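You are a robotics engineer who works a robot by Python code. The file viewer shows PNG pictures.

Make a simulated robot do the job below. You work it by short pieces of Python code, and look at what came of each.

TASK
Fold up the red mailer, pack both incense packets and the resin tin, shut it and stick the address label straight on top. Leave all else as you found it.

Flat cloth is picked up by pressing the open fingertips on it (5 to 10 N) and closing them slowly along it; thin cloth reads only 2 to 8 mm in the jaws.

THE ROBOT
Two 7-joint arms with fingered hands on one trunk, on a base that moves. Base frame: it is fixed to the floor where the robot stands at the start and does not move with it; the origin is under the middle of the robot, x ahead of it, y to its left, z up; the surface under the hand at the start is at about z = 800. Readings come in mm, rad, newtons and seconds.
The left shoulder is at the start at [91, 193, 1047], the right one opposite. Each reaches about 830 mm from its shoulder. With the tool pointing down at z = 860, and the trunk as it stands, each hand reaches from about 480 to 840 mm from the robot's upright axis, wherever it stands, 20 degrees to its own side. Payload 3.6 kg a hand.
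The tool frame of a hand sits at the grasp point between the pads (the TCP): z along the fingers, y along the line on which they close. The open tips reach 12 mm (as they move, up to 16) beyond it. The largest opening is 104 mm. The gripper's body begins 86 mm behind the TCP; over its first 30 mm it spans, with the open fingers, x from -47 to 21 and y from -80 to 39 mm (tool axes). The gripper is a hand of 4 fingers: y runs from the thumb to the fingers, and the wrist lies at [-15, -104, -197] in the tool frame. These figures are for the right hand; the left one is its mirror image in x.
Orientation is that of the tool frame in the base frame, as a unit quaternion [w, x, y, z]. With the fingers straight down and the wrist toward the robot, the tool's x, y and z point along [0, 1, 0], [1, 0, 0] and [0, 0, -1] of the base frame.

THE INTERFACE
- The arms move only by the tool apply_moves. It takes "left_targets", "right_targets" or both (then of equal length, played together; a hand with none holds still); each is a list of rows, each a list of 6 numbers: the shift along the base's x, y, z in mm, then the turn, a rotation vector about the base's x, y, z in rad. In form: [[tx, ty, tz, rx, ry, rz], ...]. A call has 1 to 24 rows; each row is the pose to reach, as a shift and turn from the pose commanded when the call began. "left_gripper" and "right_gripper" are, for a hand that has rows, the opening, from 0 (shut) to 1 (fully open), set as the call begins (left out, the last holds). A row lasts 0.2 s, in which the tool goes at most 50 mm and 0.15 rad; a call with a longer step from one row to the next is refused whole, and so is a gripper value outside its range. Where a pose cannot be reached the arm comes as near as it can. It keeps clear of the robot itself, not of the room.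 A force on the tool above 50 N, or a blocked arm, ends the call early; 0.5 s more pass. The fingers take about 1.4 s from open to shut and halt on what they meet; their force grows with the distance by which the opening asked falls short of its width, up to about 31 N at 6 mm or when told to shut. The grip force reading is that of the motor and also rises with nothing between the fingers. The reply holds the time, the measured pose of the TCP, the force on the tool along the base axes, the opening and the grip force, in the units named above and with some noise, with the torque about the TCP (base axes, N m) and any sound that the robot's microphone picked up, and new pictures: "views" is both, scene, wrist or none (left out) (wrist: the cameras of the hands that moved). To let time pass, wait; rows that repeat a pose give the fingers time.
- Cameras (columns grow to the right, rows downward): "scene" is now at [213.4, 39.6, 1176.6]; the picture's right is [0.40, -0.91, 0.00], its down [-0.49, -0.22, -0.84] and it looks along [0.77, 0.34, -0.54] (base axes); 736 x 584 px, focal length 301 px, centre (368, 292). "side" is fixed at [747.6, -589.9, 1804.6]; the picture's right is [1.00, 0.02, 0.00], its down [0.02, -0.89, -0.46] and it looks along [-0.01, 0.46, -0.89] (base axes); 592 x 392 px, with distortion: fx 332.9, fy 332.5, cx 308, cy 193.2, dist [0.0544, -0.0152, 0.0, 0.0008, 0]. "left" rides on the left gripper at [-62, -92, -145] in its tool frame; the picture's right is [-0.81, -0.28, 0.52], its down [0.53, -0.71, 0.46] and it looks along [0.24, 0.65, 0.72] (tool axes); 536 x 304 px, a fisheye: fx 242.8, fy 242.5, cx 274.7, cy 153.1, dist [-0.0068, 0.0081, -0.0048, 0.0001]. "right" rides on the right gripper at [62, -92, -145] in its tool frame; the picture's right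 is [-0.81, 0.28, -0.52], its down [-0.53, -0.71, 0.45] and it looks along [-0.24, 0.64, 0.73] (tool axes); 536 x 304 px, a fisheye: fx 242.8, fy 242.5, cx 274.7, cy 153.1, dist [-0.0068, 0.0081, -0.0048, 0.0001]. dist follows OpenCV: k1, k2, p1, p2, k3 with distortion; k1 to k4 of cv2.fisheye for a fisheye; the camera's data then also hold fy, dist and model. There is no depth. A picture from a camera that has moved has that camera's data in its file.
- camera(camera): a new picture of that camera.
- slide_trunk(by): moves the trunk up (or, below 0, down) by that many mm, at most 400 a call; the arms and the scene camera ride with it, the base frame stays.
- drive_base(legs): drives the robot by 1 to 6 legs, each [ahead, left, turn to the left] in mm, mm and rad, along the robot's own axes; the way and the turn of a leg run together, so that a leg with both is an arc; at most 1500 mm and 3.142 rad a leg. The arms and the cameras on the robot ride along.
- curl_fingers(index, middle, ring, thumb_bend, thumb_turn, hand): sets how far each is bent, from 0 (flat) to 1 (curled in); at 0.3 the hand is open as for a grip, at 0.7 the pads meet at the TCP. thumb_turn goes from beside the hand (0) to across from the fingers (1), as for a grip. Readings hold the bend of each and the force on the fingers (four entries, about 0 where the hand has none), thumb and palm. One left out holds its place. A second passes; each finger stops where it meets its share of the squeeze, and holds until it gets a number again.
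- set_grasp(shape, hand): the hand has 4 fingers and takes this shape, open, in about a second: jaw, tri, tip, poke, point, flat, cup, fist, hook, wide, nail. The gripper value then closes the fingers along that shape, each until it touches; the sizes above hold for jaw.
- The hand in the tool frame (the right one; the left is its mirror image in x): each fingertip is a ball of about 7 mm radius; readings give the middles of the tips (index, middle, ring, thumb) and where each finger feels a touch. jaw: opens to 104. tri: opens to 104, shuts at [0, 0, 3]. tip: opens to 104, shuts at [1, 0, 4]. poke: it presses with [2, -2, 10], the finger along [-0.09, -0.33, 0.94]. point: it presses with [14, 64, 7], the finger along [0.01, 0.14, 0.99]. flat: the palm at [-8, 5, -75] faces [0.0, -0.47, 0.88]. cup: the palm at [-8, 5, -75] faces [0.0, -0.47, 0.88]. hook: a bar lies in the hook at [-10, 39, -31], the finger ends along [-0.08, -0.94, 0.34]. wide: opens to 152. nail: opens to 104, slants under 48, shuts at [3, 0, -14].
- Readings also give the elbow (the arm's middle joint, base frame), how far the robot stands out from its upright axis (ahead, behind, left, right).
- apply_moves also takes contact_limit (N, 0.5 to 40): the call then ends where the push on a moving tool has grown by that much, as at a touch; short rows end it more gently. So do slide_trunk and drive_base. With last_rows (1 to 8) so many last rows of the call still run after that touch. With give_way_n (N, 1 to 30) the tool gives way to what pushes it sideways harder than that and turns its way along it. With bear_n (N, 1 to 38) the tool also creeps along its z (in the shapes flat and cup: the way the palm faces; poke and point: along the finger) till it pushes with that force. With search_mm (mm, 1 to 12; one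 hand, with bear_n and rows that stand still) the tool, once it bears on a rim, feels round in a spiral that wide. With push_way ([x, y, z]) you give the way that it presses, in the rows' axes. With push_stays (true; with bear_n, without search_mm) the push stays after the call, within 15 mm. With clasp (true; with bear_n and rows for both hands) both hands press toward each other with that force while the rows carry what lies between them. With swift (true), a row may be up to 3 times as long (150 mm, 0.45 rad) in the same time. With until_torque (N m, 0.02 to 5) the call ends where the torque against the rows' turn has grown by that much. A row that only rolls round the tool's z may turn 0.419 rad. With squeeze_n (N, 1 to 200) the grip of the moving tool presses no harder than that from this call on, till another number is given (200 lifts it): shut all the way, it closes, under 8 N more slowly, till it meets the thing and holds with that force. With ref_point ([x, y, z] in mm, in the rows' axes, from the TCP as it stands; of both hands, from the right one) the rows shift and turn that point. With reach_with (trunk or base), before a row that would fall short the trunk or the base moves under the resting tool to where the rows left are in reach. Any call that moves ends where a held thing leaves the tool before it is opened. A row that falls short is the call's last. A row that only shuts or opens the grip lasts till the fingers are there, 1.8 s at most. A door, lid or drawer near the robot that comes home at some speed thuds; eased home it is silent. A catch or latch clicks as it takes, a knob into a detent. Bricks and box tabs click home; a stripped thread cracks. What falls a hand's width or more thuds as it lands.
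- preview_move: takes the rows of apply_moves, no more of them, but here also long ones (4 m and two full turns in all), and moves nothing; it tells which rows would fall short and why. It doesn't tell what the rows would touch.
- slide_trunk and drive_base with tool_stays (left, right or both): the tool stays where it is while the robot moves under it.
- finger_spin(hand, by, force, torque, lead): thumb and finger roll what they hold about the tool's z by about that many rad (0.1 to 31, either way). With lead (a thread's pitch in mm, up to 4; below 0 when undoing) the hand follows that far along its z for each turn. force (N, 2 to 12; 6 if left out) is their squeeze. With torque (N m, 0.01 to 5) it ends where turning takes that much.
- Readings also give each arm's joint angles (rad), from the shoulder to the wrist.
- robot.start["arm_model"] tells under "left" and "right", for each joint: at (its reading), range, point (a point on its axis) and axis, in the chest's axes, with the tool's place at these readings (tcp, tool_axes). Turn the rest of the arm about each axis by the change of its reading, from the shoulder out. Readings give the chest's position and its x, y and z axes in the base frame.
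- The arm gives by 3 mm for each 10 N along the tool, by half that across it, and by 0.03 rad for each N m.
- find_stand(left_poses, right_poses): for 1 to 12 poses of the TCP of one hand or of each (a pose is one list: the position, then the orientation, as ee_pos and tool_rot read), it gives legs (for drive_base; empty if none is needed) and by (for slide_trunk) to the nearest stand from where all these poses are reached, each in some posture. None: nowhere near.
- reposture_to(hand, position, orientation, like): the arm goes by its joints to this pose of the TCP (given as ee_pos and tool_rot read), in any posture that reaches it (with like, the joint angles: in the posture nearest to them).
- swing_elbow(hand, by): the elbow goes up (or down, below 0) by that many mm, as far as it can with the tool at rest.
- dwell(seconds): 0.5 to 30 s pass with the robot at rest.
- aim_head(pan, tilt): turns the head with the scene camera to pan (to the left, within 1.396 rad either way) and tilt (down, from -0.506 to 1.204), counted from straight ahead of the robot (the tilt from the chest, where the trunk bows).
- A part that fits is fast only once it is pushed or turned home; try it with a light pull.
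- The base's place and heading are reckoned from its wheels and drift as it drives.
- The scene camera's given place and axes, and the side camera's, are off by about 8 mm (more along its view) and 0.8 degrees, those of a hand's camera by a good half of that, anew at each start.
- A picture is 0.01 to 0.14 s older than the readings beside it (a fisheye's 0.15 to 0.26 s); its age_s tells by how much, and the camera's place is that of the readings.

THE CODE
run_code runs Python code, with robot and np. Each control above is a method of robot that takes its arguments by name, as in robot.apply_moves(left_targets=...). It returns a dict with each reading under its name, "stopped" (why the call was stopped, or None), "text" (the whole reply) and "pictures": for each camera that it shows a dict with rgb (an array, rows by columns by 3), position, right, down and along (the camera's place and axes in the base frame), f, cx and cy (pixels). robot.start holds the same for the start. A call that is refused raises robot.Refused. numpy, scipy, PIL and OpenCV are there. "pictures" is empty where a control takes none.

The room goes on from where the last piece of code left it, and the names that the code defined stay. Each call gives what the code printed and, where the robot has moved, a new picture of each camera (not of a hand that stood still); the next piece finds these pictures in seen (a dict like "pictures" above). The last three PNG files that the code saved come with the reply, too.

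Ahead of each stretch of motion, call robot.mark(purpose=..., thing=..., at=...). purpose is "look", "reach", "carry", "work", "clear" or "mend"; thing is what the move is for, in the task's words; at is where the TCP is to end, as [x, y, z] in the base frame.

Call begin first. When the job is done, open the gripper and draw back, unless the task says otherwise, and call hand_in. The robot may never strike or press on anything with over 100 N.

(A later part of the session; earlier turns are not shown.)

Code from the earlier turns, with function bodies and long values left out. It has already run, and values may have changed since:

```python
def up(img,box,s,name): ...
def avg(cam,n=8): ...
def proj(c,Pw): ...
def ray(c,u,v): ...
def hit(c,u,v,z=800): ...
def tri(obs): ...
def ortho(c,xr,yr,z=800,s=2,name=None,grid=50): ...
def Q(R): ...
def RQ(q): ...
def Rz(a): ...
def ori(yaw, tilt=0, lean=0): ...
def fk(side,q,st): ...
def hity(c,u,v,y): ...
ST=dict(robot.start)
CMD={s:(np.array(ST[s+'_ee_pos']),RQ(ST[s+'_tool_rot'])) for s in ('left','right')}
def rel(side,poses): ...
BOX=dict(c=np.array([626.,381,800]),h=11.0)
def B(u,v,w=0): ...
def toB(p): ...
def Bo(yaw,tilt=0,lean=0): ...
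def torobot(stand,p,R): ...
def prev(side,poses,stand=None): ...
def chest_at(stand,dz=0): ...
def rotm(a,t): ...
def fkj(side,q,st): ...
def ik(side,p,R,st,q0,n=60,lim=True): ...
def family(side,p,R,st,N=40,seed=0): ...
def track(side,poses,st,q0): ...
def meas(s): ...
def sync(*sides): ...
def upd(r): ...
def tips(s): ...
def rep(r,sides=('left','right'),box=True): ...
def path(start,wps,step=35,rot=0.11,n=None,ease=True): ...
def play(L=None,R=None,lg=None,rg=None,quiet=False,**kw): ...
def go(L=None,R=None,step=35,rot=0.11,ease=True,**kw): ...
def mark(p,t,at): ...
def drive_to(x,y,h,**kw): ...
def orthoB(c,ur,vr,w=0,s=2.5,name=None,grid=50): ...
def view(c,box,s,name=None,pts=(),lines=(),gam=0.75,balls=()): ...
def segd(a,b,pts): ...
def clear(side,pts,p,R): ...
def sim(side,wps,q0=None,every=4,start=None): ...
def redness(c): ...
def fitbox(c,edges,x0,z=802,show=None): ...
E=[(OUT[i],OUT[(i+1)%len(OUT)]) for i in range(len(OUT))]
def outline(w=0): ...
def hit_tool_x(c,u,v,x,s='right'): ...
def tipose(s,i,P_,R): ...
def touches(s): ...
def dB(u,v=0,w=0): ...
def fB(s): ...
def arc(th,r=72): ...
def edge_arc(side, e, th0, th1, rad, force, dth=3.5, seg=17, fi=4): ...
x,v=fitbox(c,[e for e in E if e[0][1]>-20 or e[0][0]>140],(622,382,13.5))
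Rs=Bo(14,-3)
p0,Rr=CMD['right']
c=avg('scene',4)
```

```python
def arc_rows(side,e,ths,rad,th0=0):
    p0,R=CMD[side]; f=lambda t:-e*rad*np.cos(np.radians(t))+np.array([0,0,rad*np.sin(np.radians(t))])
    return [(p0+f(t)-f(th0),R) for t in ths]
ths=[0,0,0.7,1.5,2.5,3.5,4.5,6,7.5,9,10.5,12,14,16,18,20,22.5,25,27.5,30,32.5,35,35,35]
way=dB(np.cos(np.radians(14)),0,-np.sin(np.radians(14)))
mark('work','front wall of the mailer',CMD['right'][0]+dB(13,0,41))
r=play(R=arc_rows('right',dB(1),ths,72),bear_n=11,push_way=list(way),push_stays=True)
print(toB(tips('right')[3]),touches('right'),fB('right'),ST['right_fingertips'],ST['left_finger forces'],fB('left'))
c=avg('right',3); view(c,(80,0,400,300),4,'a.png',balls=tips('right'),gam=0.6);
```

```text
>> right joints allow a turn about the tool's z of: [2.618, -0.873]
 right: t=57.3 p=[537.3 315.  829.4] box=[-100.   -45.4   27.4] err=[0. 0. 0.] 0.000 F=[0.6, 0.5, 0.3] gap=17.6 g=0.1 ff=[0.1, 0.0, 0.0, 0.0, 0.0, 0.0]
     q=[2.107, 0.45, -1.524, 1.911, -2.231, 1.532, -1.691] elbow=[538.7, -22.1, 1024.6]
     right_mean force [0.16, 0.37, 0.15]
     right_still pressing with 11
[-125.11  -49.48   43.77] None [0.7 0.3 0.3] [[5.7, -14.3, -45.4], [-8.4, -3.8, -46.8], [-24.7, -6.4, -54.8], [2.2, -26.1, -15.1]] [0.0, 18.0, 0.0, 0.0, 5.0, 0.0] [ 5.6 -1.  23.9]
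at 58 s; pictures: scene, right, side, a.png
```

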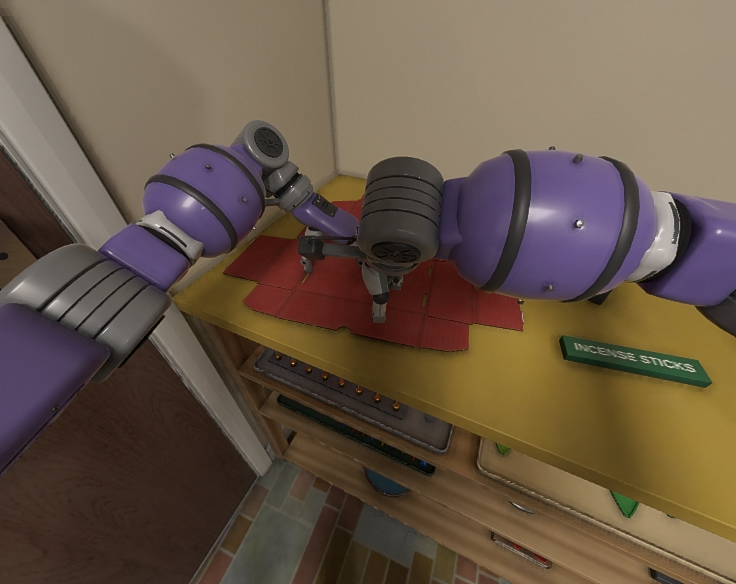

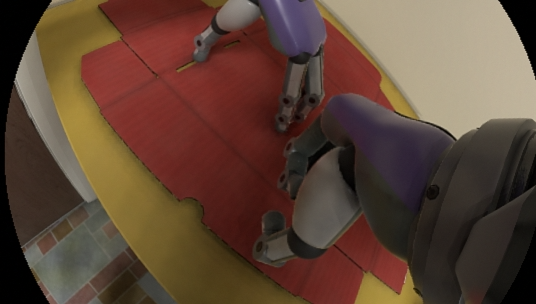

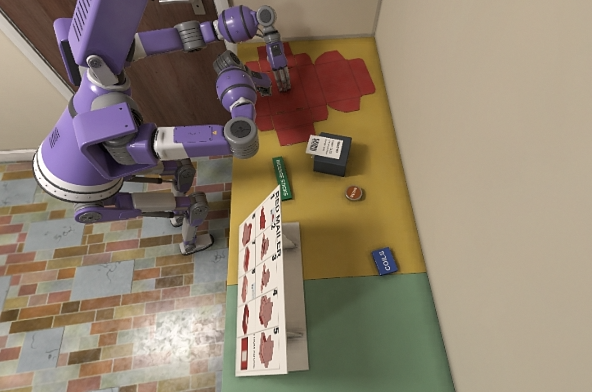

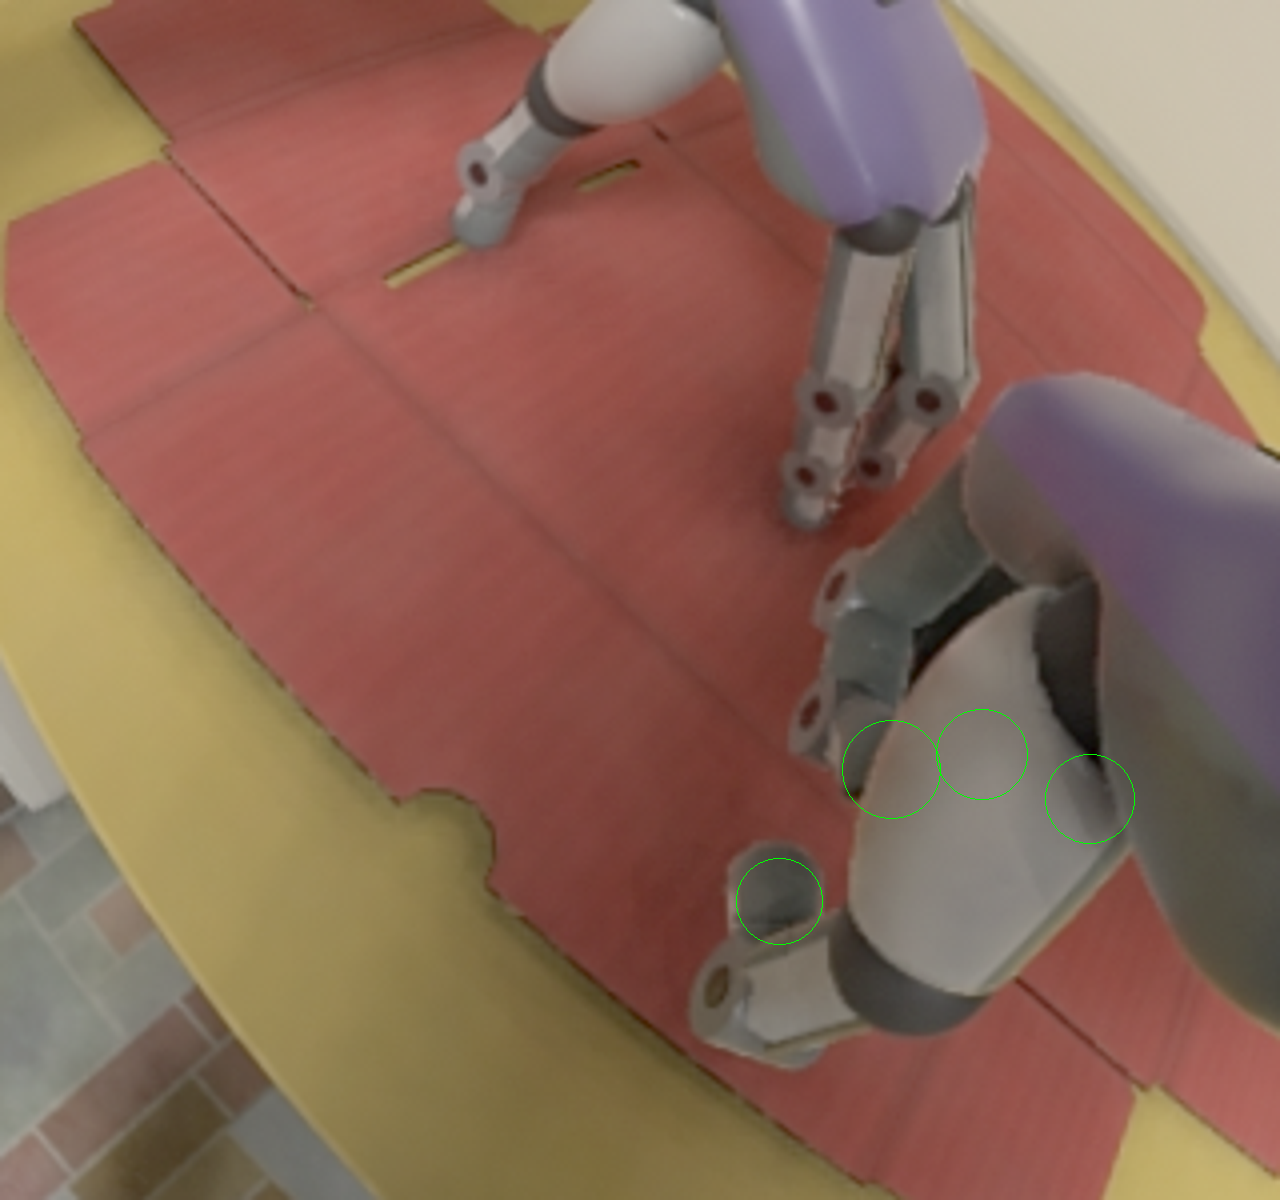

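```python
def hinge(p,a,deg):
    Rm=rotm(np.array(a,float),np.radians(deg)); p=np.array([p[0],p[1],0.]); T=np.eye(4); T[:3,:3]=Rm; T[:3,3]=p-Rm@p; return T
ANG=dict(F=0,Bk=0,lid=0,tuck=0,eFR=0,eFL=0,eBR=0,eBL=0,dR=0,dL=0,oR=0,oL=0,tR=0,tL=0,iR=0,iL=0)
def panels(A=None):
    A={**ANG,**(A or {})}; out={}; I=np.eye(4); Ts={}
    def add(n,T,poly): 
        q=np.c_[np.array(poly,float),np.zeros(len(poly)),np.ones(len(poly))]@T.T; out[n]=q[:,:3]; Ts[n]=T
    add('base',I,[(-75,-117.5),(-75,117.5),(75,117.5),(75,-117.5)])
    TF=hinge((-75,0),(0,1,0),A['F']); add('F',TF,[(-75,-114),(-147,-114),(-147,-11),(-137,0),(-147,11),(-147,114),(-75,114)])
    TB=hinge((75,0),(0,-1,0),A['Bk']); add('Bk',TB,[(75,-114),(146,-114),(146,114),(75,114)])
    TL=TB@hinge((146,0),(0,-1,0),A['lid']); add('lid',TL,[(146,-106),(292,-106),(292,106),(146,106)])
    TT=TL@hinge((292,0),(0,-1,0),A['tuck']); add('tuck',TT,[(292,-101),(340,-101),(352,-93),(356,-80),(356,80),(352,93),(340,101),(292,101)])
    for s,n in((-1,'R'),(1,'L')):
        ax=(s,0,0)
        add('eF'+n,TF@hinge((0,114*s),ax,A['eF'+n]),[(-78,114*s),(-144,114*s),(-142,158*s),(-129,184*s),(-78,184*s)])
        add('eB'+n,TB@hinge((0,114*s),ax,A['eB'+n]),[(78,114*s),(144,114*s),(142,158*s),(129,184*s),(78,184*s)])
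        add('d'+n,TL@hinge((0,106*s),ax,A['d'+n]),[(148,106*s),(148,110*s),(160,133*s),(182,153*s),(210,168*s),(263,168*s),(285,106*s)])
        TO=hinge((0,117.5*s),ax,A['o'+n]); add('o'+n,TO,[(-77,117.5*s),(-77,190*s),(77,190*s),(77,117.5*s)])
        Tt=TO@hinge((0,190*s),ax,A['t'+n]); add('t'+n,Tt,[(-72,190*s),(-72,197*s),(72,197*s),(72,190*s)])
        Ti=Tt@hinge((0,197*s),ax,A['i'+n]); add('i'+n,Ti,[(-72,197*s),(-70,266*s),(70,266*s),(72,197*s)])
    panels.T=Ts
    return out
def wire(A=None,names=None):
    return [[B(*q) for q in np.vstack([P_,P_[:1]])] for n,P_ in panels(A).items() if names is None or n in names]
S5=avg('scene',5); RC5=avg('right',5)
x,v=fitbox(S5,[e for e in E if e[0][0]>-80 and e[1][0]>-80],(624,383,14)); print(x,v)
BOX['c'][:2]=x[:2];BOX['h']=x[2]
view(S5,(215,220,535,370),4.5,'a.png',lines=wire(),gam=0.6)
view(RC5,(60,0,400,304),4,'b.png',lines=wire(),gam=0.6);
```

```text
[623.5  383.35  14.14] -0.2376034815514075
at 61 s; pictures: a.png, b.png
```

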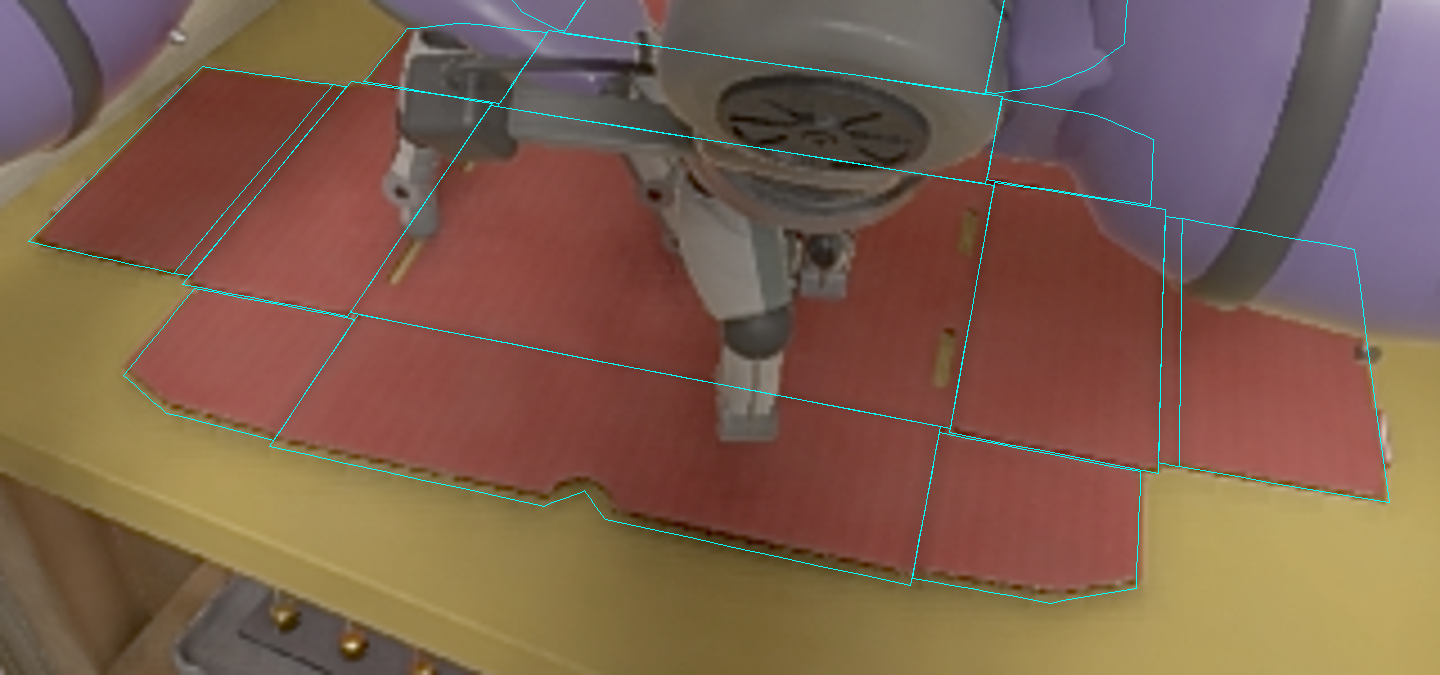

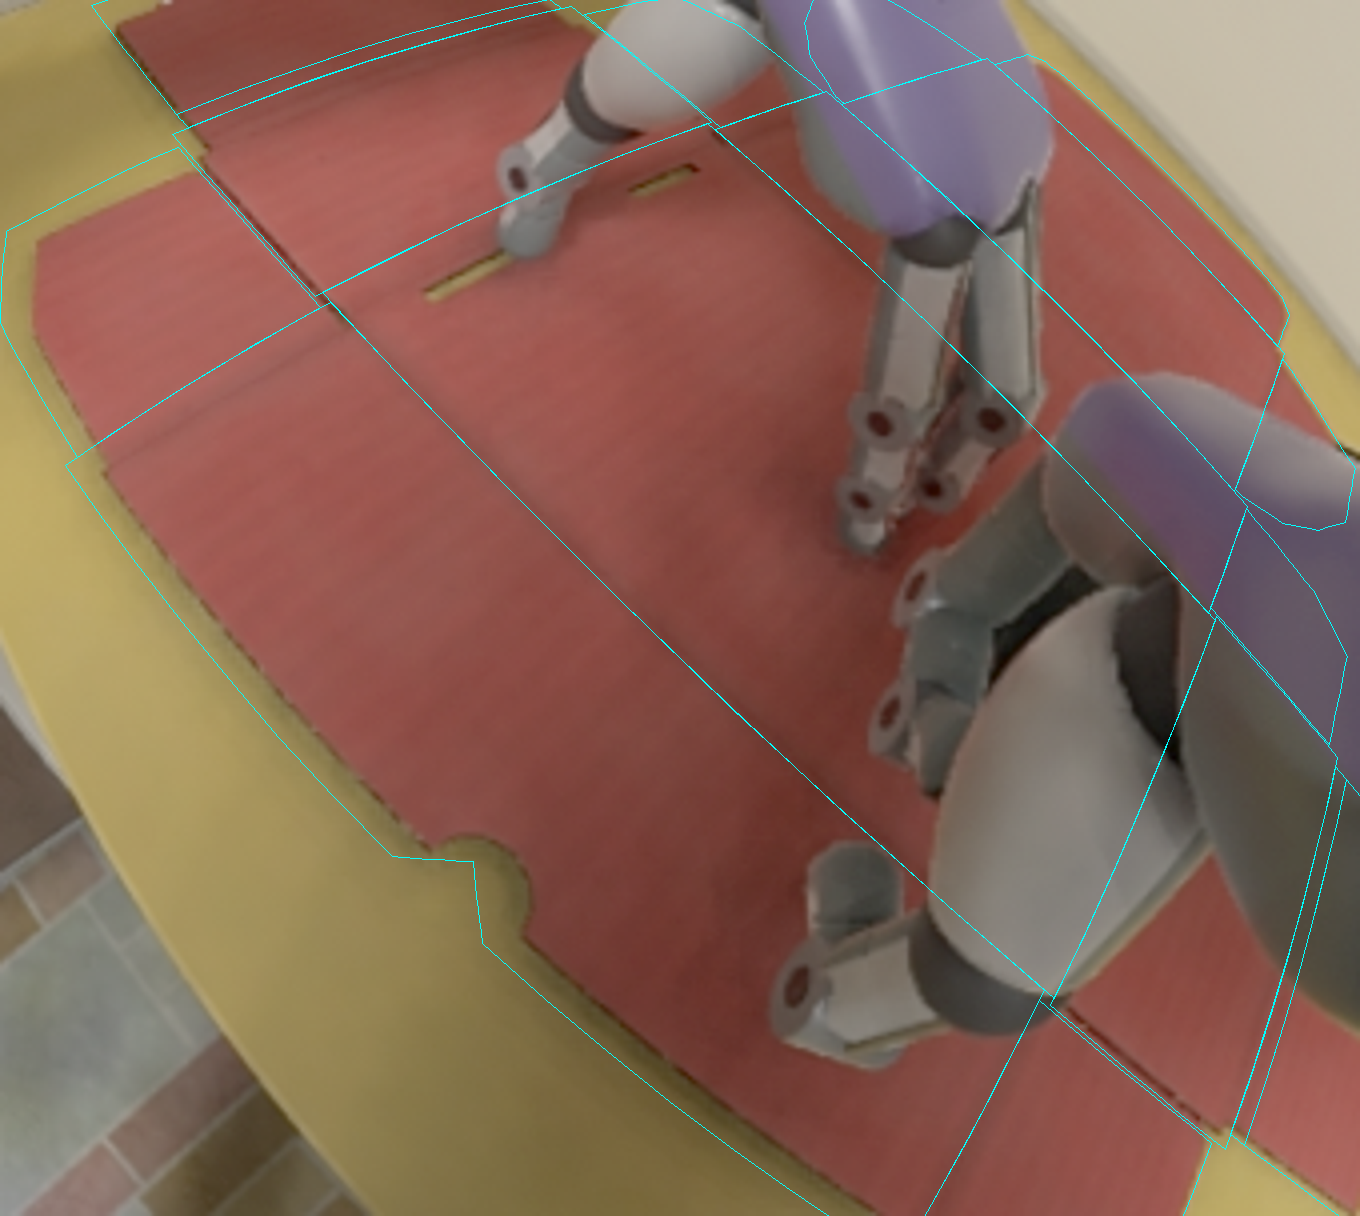

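```python
Rs=Bo(12,8); sync('right')
mark('mend','front wall of the mailer',tipose('right',3,B(-154,-62,6),Rs)[0])
r=go(R=[tipose('right',3,B(-160,-58,36),Rs),tipose('right',3,B(-170,-62,14),Rs)],step=18,rot=0.08)
p0,Rr=CMD['right']=meas('right')[0],Rs
d0=toB(tips('right')[3]); print(d0)
r=play(R=[(p0+dB(d,0,z),Rr) for d,z in ((2,-4),(5,-7),(8,-7.5),(11,-7.5),(14,-7.5),(17,-7.5),(20,-7.5),(23,-7.5))],contact_limit=4)
print(toB(tips('right')[3]),touches('right'),fB('right'),ST['right_fingertips'])
c=avg('right',4); view(c,(200,130,350,280),7,'a.png',balls=tips('right'),lines=outline(),gam=0.5);
```

```text
>> right joints allow a turn about the tool's z of: [4.887, -1.222]
 right: t=62.3 p=[514.5 295.5 803.7] box=[-127.2  -58.6    1.7] err=[14.6  3.5 -1. ] 0.003 F=[0.7, -0.2, -0.3] gap=17.6 g=0.0 ff=[0.0, 0.0, 0.0, 0.1, 0.1, 0.1]
     q=[2.042, 0.478, -1.641, 2.136, -2.534, 1.627, -1.454] elbow=[534.0, -31.0, 1001.4]
[-154.99  -62.17   12.95]
  >> right joints allow a turn about the tool's z of: [4.887, -1.222]
  >> stopped in row 4 (right hand): the force on the tool changed by as much as was asked; the commanded pose now lies on the row's line, as far along as the tool got
  STOPPED stopped in row 4 (right hand): the force on the tool changed by as much as was asked; the commanded pose now lies on the row's line, as far along as the tool got
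 right: t=63.6 p=[517.5 294.8 795.5] box=[-124.4  -60.    -6.5] err=[0. 0. 0.] 0.000 F=[-1.8, -0.5, 1.8] gap=17.5 g=1.2 ff=[0.0, 0.0, 0.0, 0.1, 3.0, 0.1]
     q=[2.032, 0.482, -1.649, 2.121, -2.548, 1.607, -1.457] elbow=[538.9, -30.3, 999.2]
     right_touch [None, None, None, [-1.1, -24.1, -11.5]]
[-152.6   -64.28    4.15] [None, None, None, array([-149.1,  -66.3,    1.5])] [-1.9 -0.   1.8] [[5.7, -14.3, -45.4], [-8.4, -3.8, -46.8], [-24.7, -6.4, -54.8], [1.6, -26.7, -14.5]]
at 64 s; pictures: scene, right, side, a.png
```

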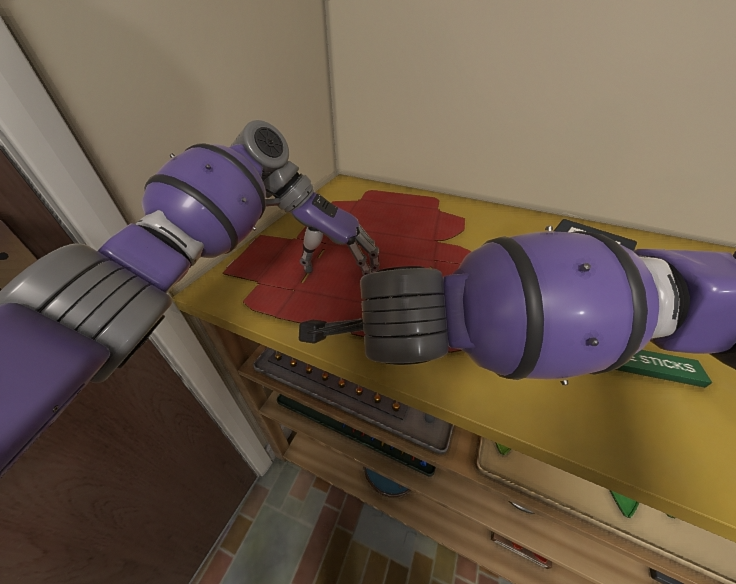

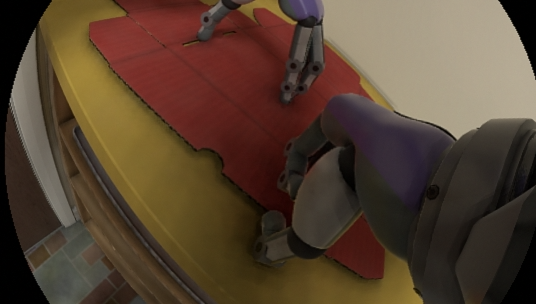

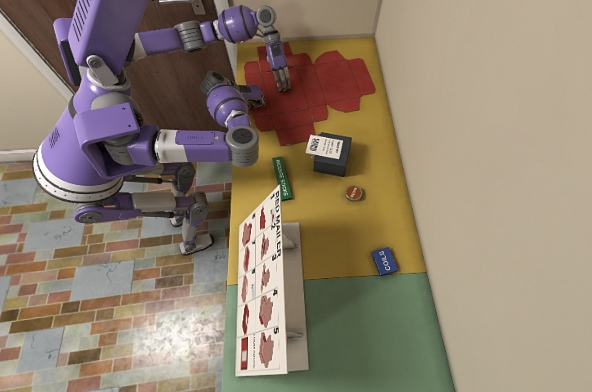

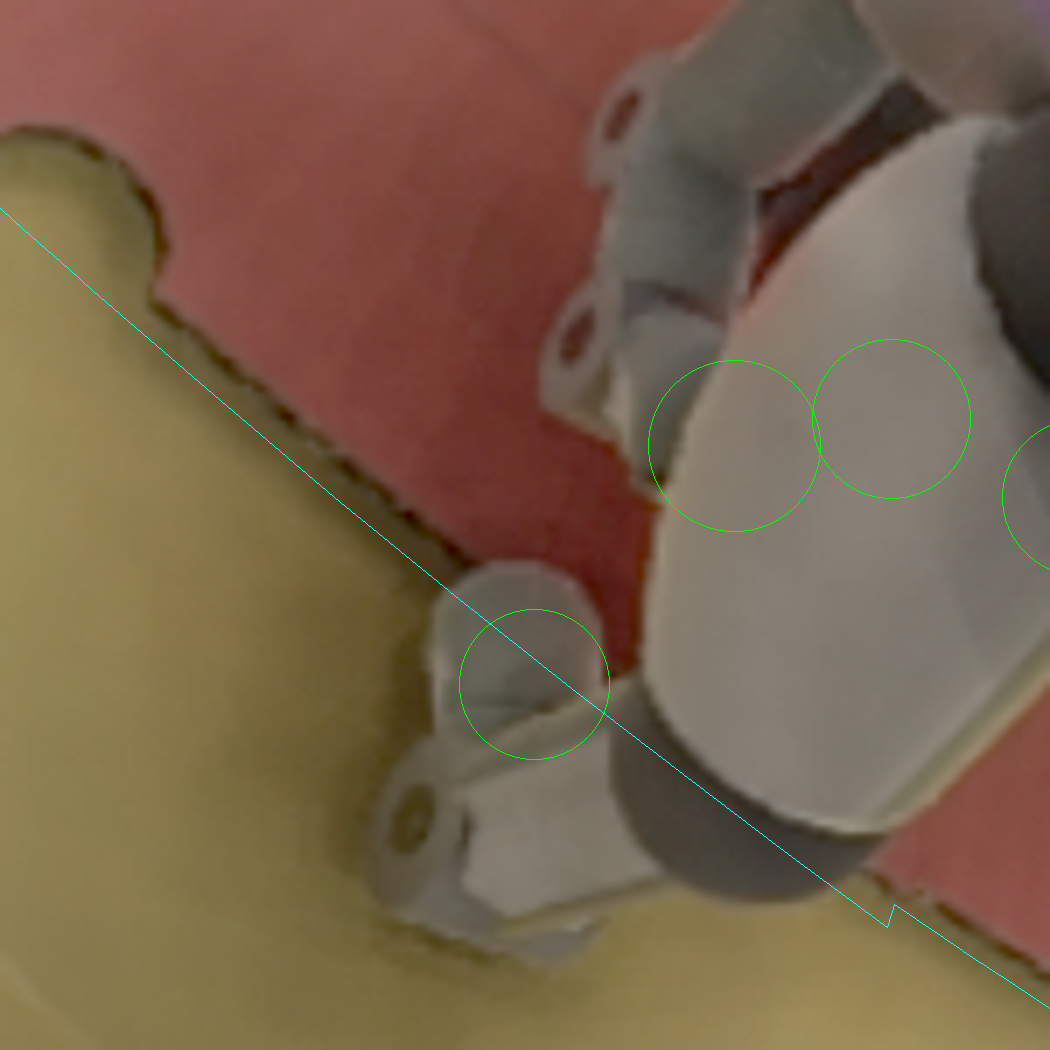

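```python
def wayv(e,th): return [float(a) for a in e*np.cos(np.radians(th))+np.array([0,0,-np.sin(np.radians(th))])]
mark('work','front wall of the mailer',CMD['right'][0]+dB(30,0,55))
r=play(R=arc_rows('right',dB(1),[3,3,4,6,8,11,14,17,20,23,25,25,25],74,3),bear_n=7,push_way=wayv(dB(1),10),push_stays=True)
print(toB(tips('right')[3]),touches('right'),fB('right'),Rz(-BOX['h'])@np.array(ST['right_mean force']))
c=avg('right',2); view(c,(80,0,400,300),4,'a.png',balls=tips('right'),gam=0.6);
```

```text
>> right joints allow a turn about the tool's z of: [4.887, -1.222]
 right: t=67.2 p=[524.5 298.3 821.5] box=[-116.8  -58.3   19.5] err=[0. 0. 0.] 0.000 F=[-6.1, -2.6, -1.5] gap=19.8 g=3.7 ff=[0.0, 0.0, 0.1, 0.0, 8.2, 0.0]
     q=[2.077, 0.49, -1.609, 2.115, -2.484, 1.614, -1.494] elbow=[539.2, -34.8, 1011.7]
     right_mean force [-6.09, -2.25, -2.17]
     right_still pressing with 7
     right_touch [None, None, None, [0.9, -23.9, -7.4]]
[-147.12  -61.08   29.4 ] [None, None, None, array([-141.1,  -62.5,   23.5])] [-6.6 -1.  -1.5] [-6.46 -0.69 -2.17]
at 67 s; pictures: scene, right, side, a.png
```

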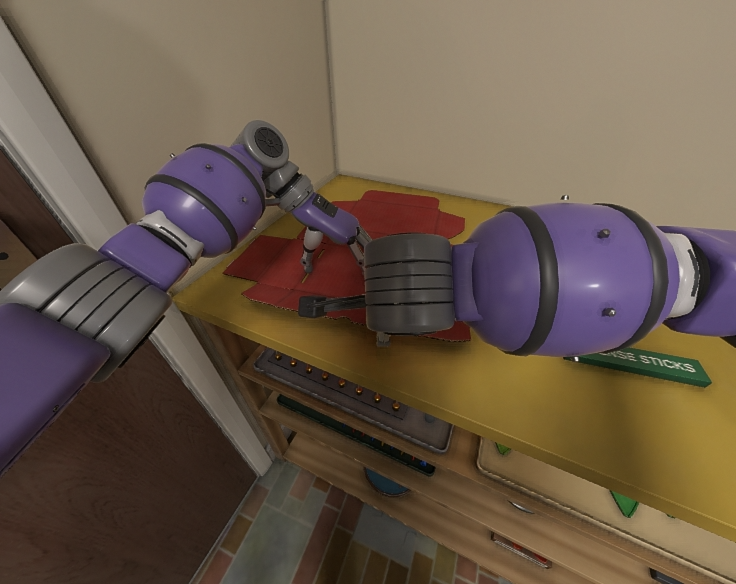

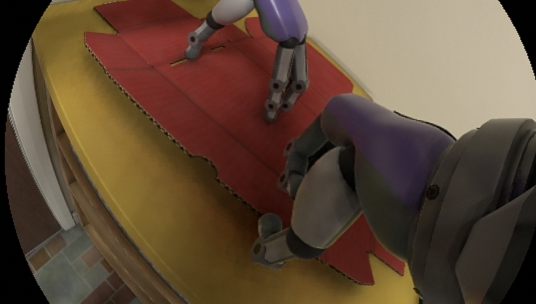

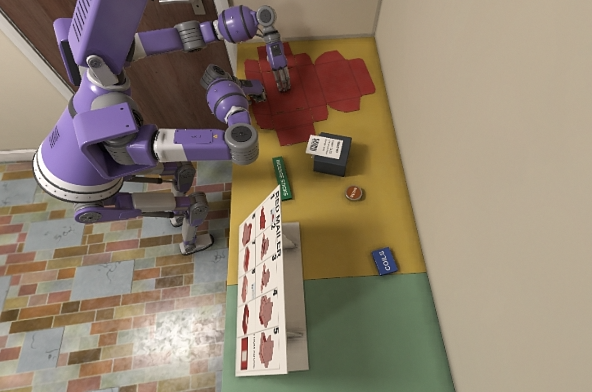

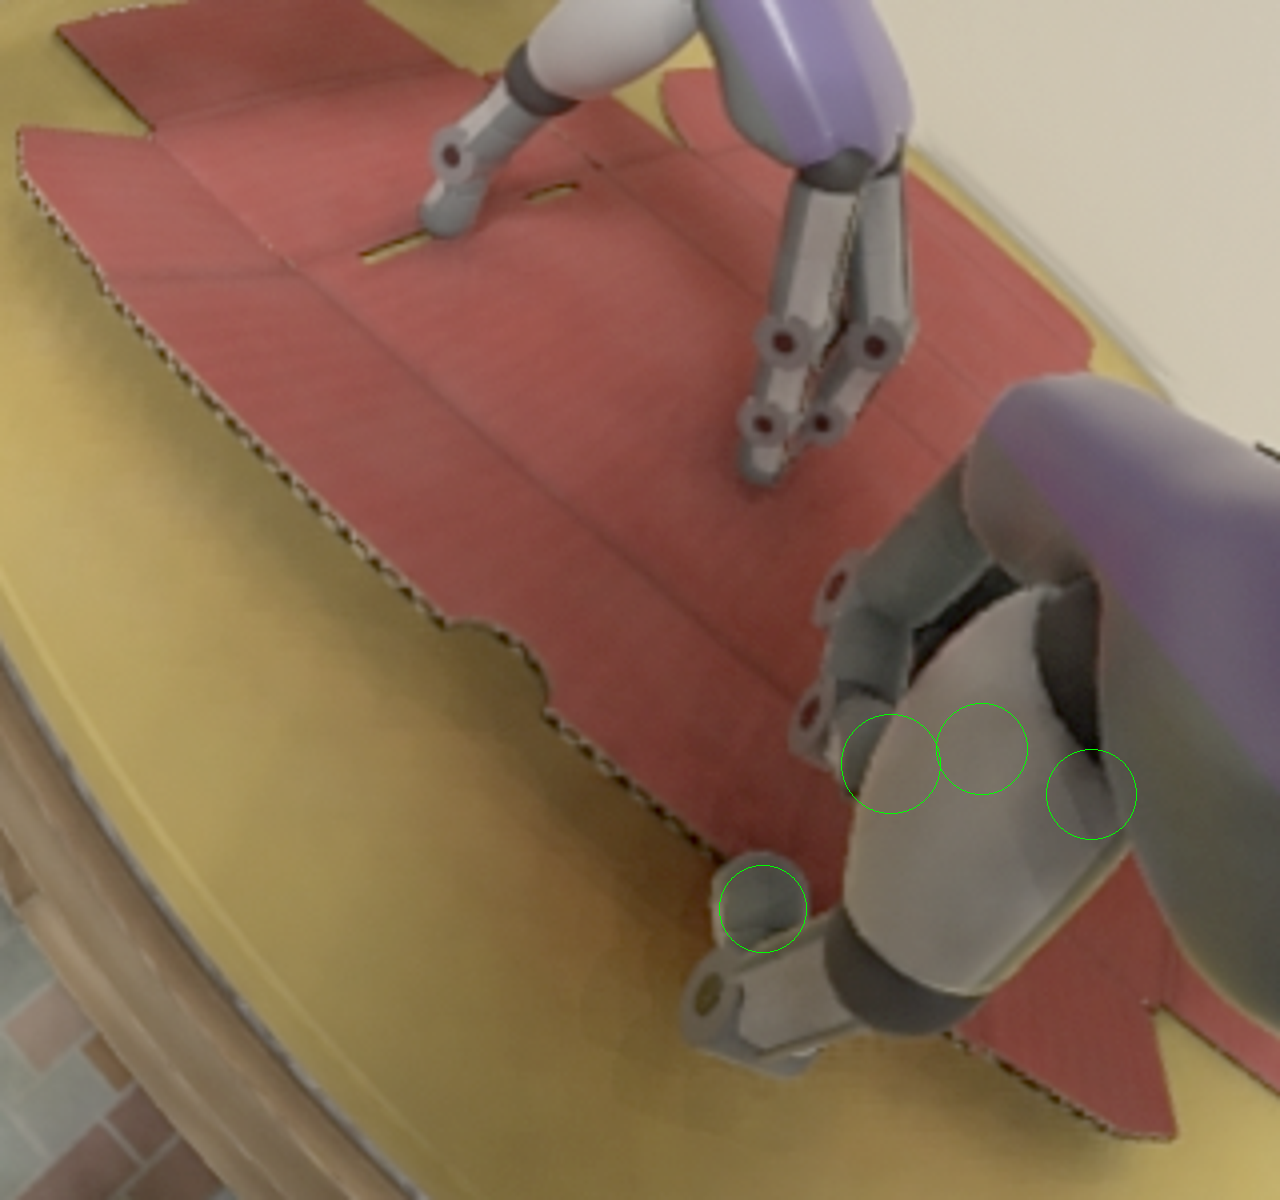

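```python
r=play(R=arc_rows('right',dB(1),[22,25,28,31,34,37,40,43,46,49,51,51,51],72,20),bear_n=7,push_way=wayv(dB(1),15),push_stays=True)
print(toB(tips('right')[3]),touches('right'),fB('right'),Rz(-BOX['h'])@np.array(ST['right_mean force']))
c=avg('right',2); view(c,(80,0,400,300),4,'a.png',balls=tips('right'),gam=0.6);
```

```text
>> right joints allow a turn about the tool's z of: [4.887, -1.047]
 right: t=72.4 p=[546.8 304.1 853.4] box=[-93.7 -58.1  51.4] err=[0. 0. 0.] 0.000 F=[-4.3, -1.0, -2.2] gap=19.5 g=1.9 ff=[0.1, 0.0, 0.0, 0.1, 4.4, 0.0]
     q=[2.135, 0.503, -1.555, 2.058, -2.403, 1.59, -1.574] elbow=[541.8, -37.7, 1030.2]
     right_mean force [-2.59, -0.58, -3.05]
     right_still pressing with 7
     right_touch [None, None, None, [-0.9, -22.9, -6.2]]
[-123.35  -62.41   60.96] [None, None, None, array([-116.6,  -63.8,   54.3])] [-4.4  0.1 -2.2] [-2.65  0.07 -3.05]
at 73 s; pictures: scene, right, side, a.png
```

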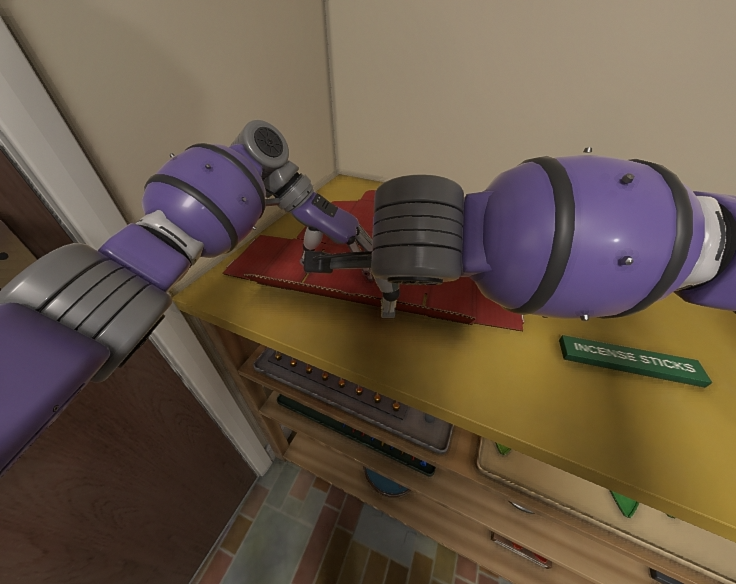

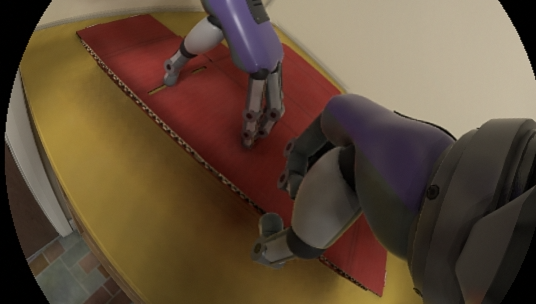

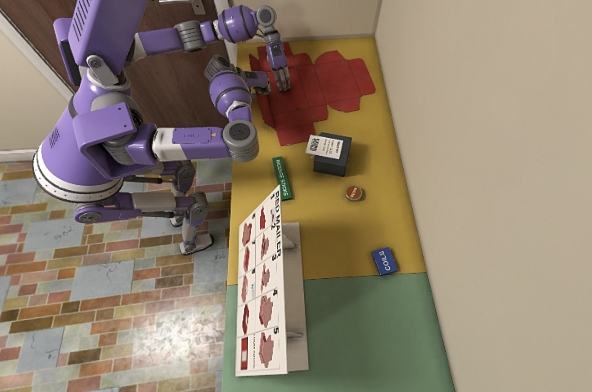

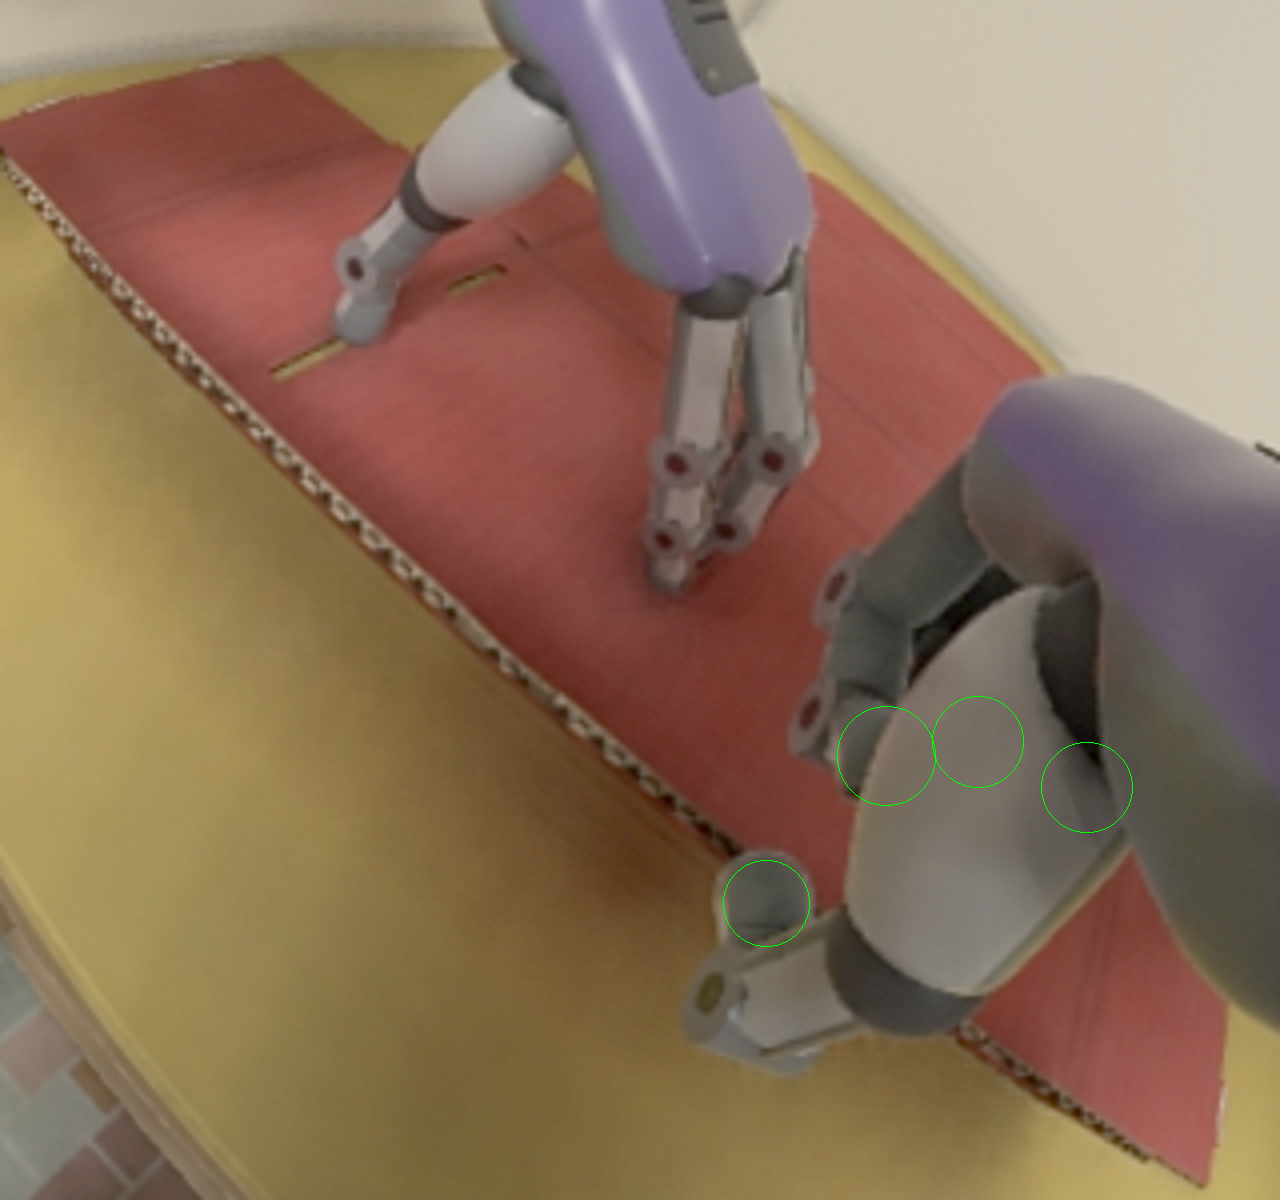

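```python
def polarF(r,a,v): return B(-75-r*np.cos(np.radians(a)),v,r*np.sin(np.radians(a)))
Rs=Bo(12,8)
mark('work','front wall of the mailer',tipose('right',3,polarF(60,96,-85),Rs)[0])
r=go(R=[tipose('right',3,q,Rs) for q in (polarF(83,40,-63),polarF(84,25,-68),polarF(72,17,-78),polarF(64,18,-85))],step=12)
print(toB(tips('right')[3]),touches('right'))
S5=avg('scene',3); RC5=avg('right',3)
view(S5,(215,220,535,370),4.5,'a.png',lines=wire({'F':36},['F','eFL','eFR','base']),gam=0.6)
view(RC5,(60,0,400,304),4,'b.png',lines=wire({'F':36},['F','eFL','eFR','base']),gam=0.6);
```

```text
>> right joints allow a turn about the tool's z of: [4.887, -1.047]
 right: t=74.7 p=[542.  279.9 811.8] box=[-104.3  -80.4    9.8] err=[ 1.9  0.7 -0.3] 0.001 F=[0.5, 0.9, 1.8] gap=17.6 g=0.4 ff=[0.0, 0.0, 0.0, 0.0, 0.7, 0.0]
     q=[2.063, 0.569, -1.621, 2.131, -2.506, 1.559, -1.524] elbow=[538.2, -61.2, 1010.7]
     right_touch [None, None, None, [1.0, -40.7, -10.6]]
[-131.4   -84.28   21.62] [None, None, None, array([-145.4,  -88.1,   14.6])]
at 76 s; pictures: scene, right, side, a.png, b.png
```

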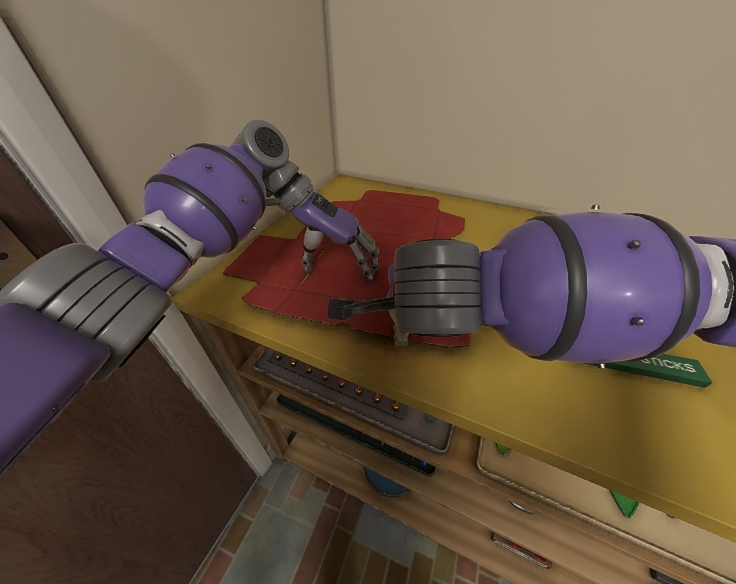

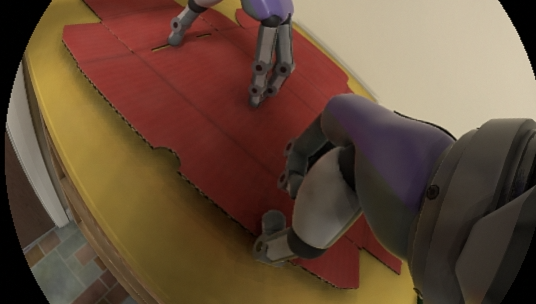

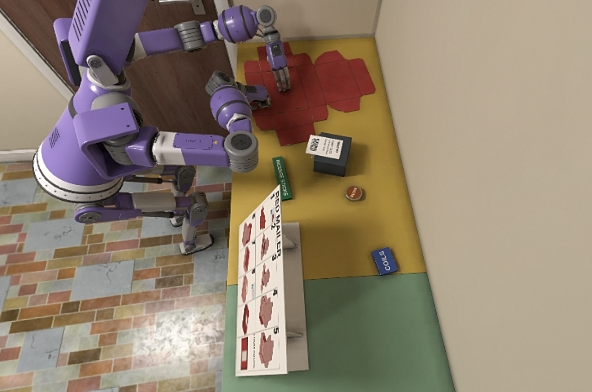

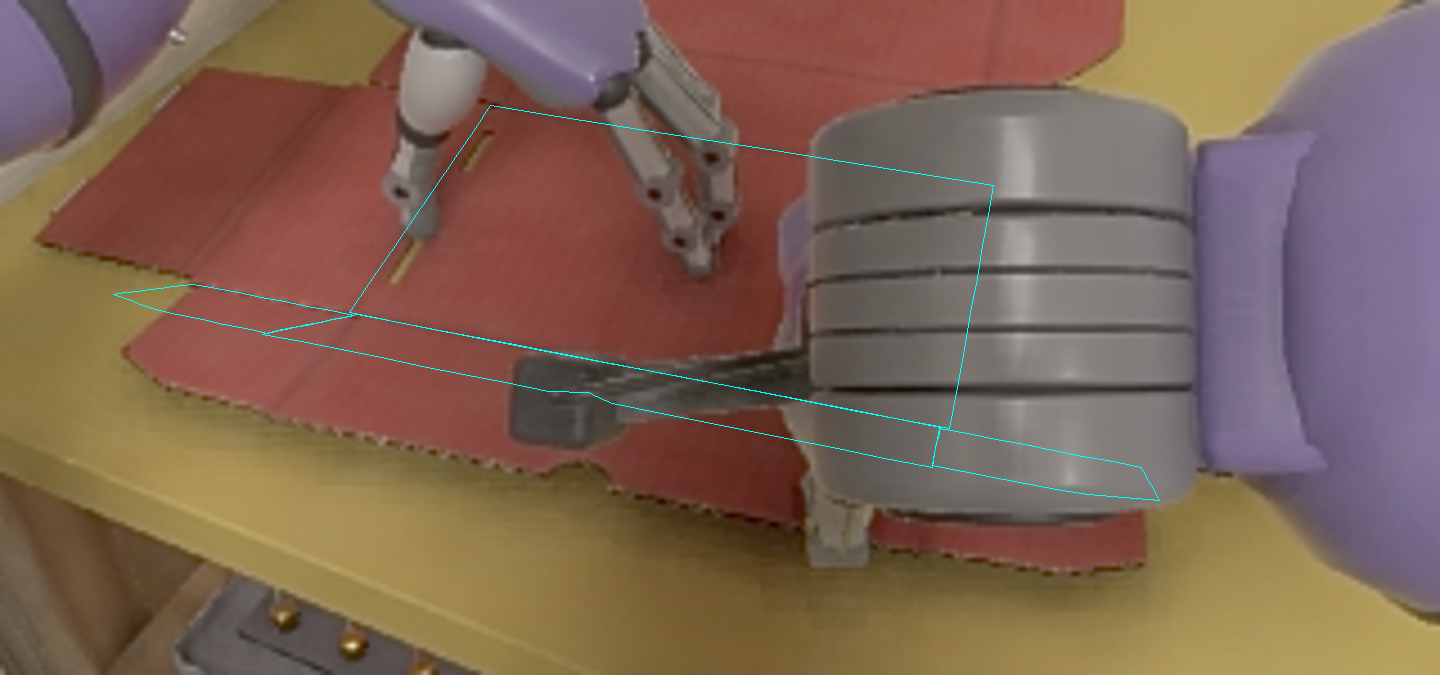

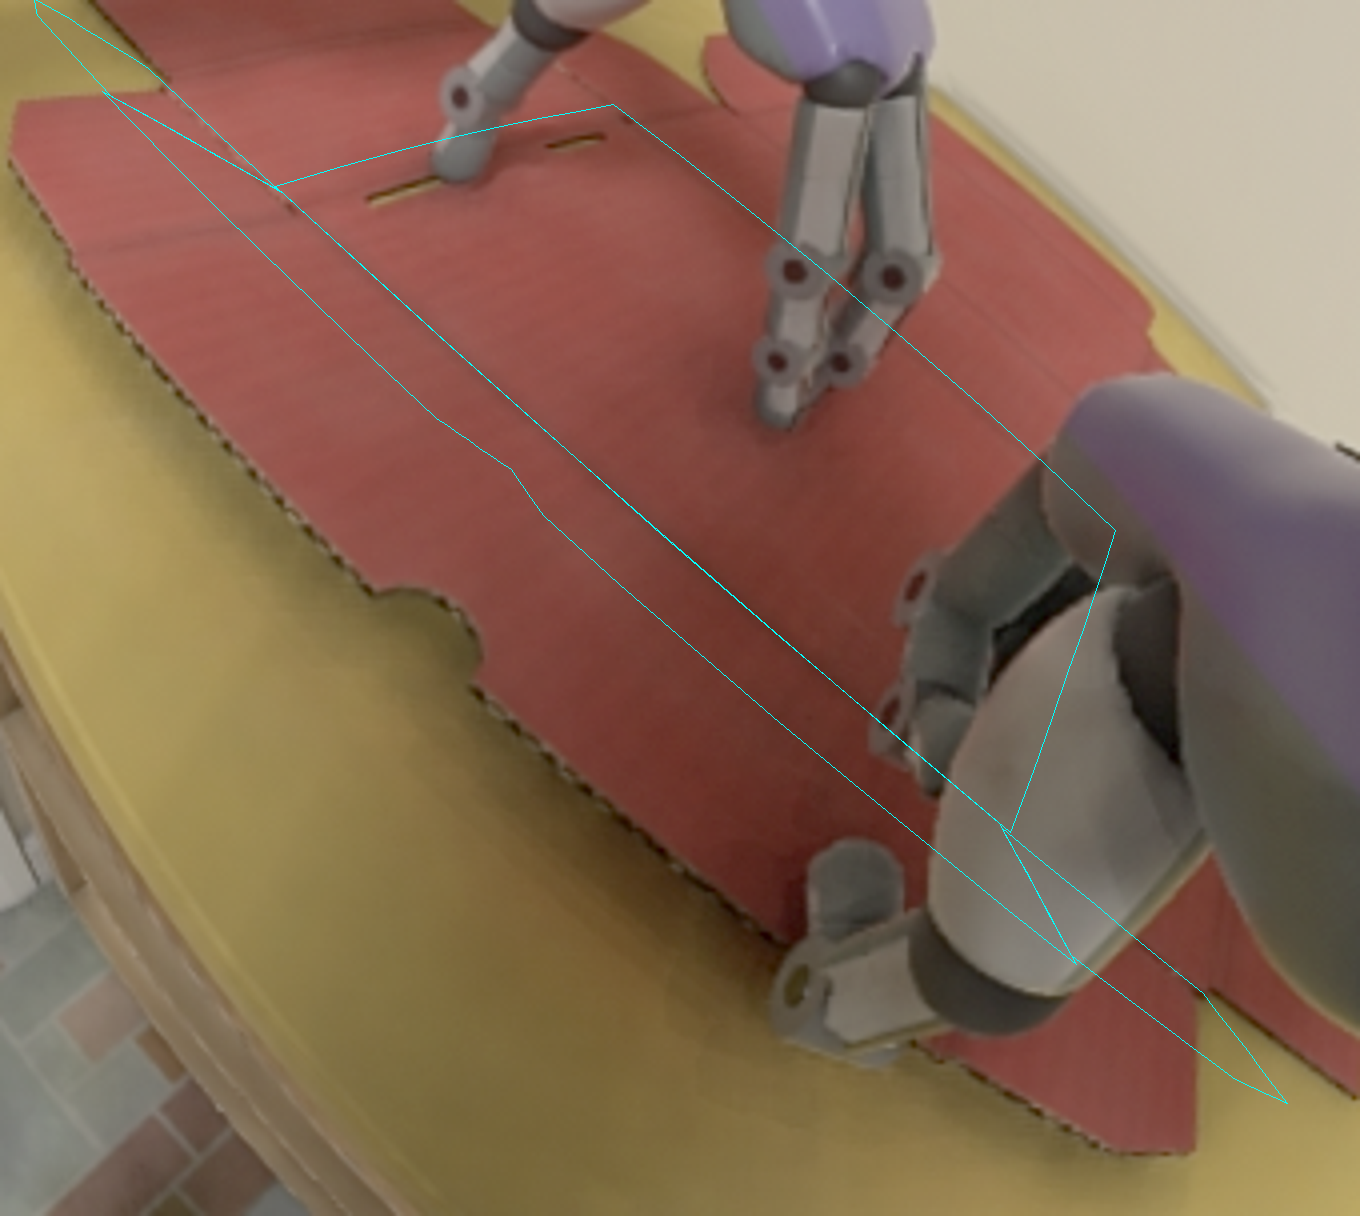

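```python
sync('right'); CMD['right']=(CMD['right'][0],Rs)
mark('mend','front wall of the mailer',tipose('right',3,B(-163,-85,8),Rs)[0])
r=go(R=[tipose('right',3,q,Rs) for q in (B(-148,-85,30),B(-164,-85,24),B(-165,-85,8))],step=12)
print(toB(tips('right')[3]),touches('right'))
S5=avg('scene',3); RC5=avg('right',3)
view(S5,(215,220,535,370),4.5,'a.png',lines=wire({'F':10},['F','eFL','eFR','base'])+wire({'F':20},['F','eFL','eFR']),gam=0.6);
```

```text
>> right joints allow a turn about the tool's z of: [4.887, -1.222]
 right: t=76.9 p=[509.9 270.5 799. ] box=[-137.7  -81.7   -3. ] err=[ 0.3 -0.5  0.8] 0.001 F=[-0.4, -0.6, 1.0] gap=17.7 g=0.4 ff=[0.5, 0.4, 0.0, 0.0, 0.0, 0.0]
     q=[2.028, 0.548, -1.653, 2.224, -2.557, 1.637, -1.438] elbow=[536.6, -54.7, 998.6]
     right_touch [[6.1, 0.3, -25.5], [-8.9, -0.1, -23.8], None, None]
[-164.82  -85.55    8.82] [array([-142.2,  -76.4,   22.3]), array([-139.2,  -91.1,   20.6]), None, None]
at 78 s; pictures: scene, right, side, a.png
```

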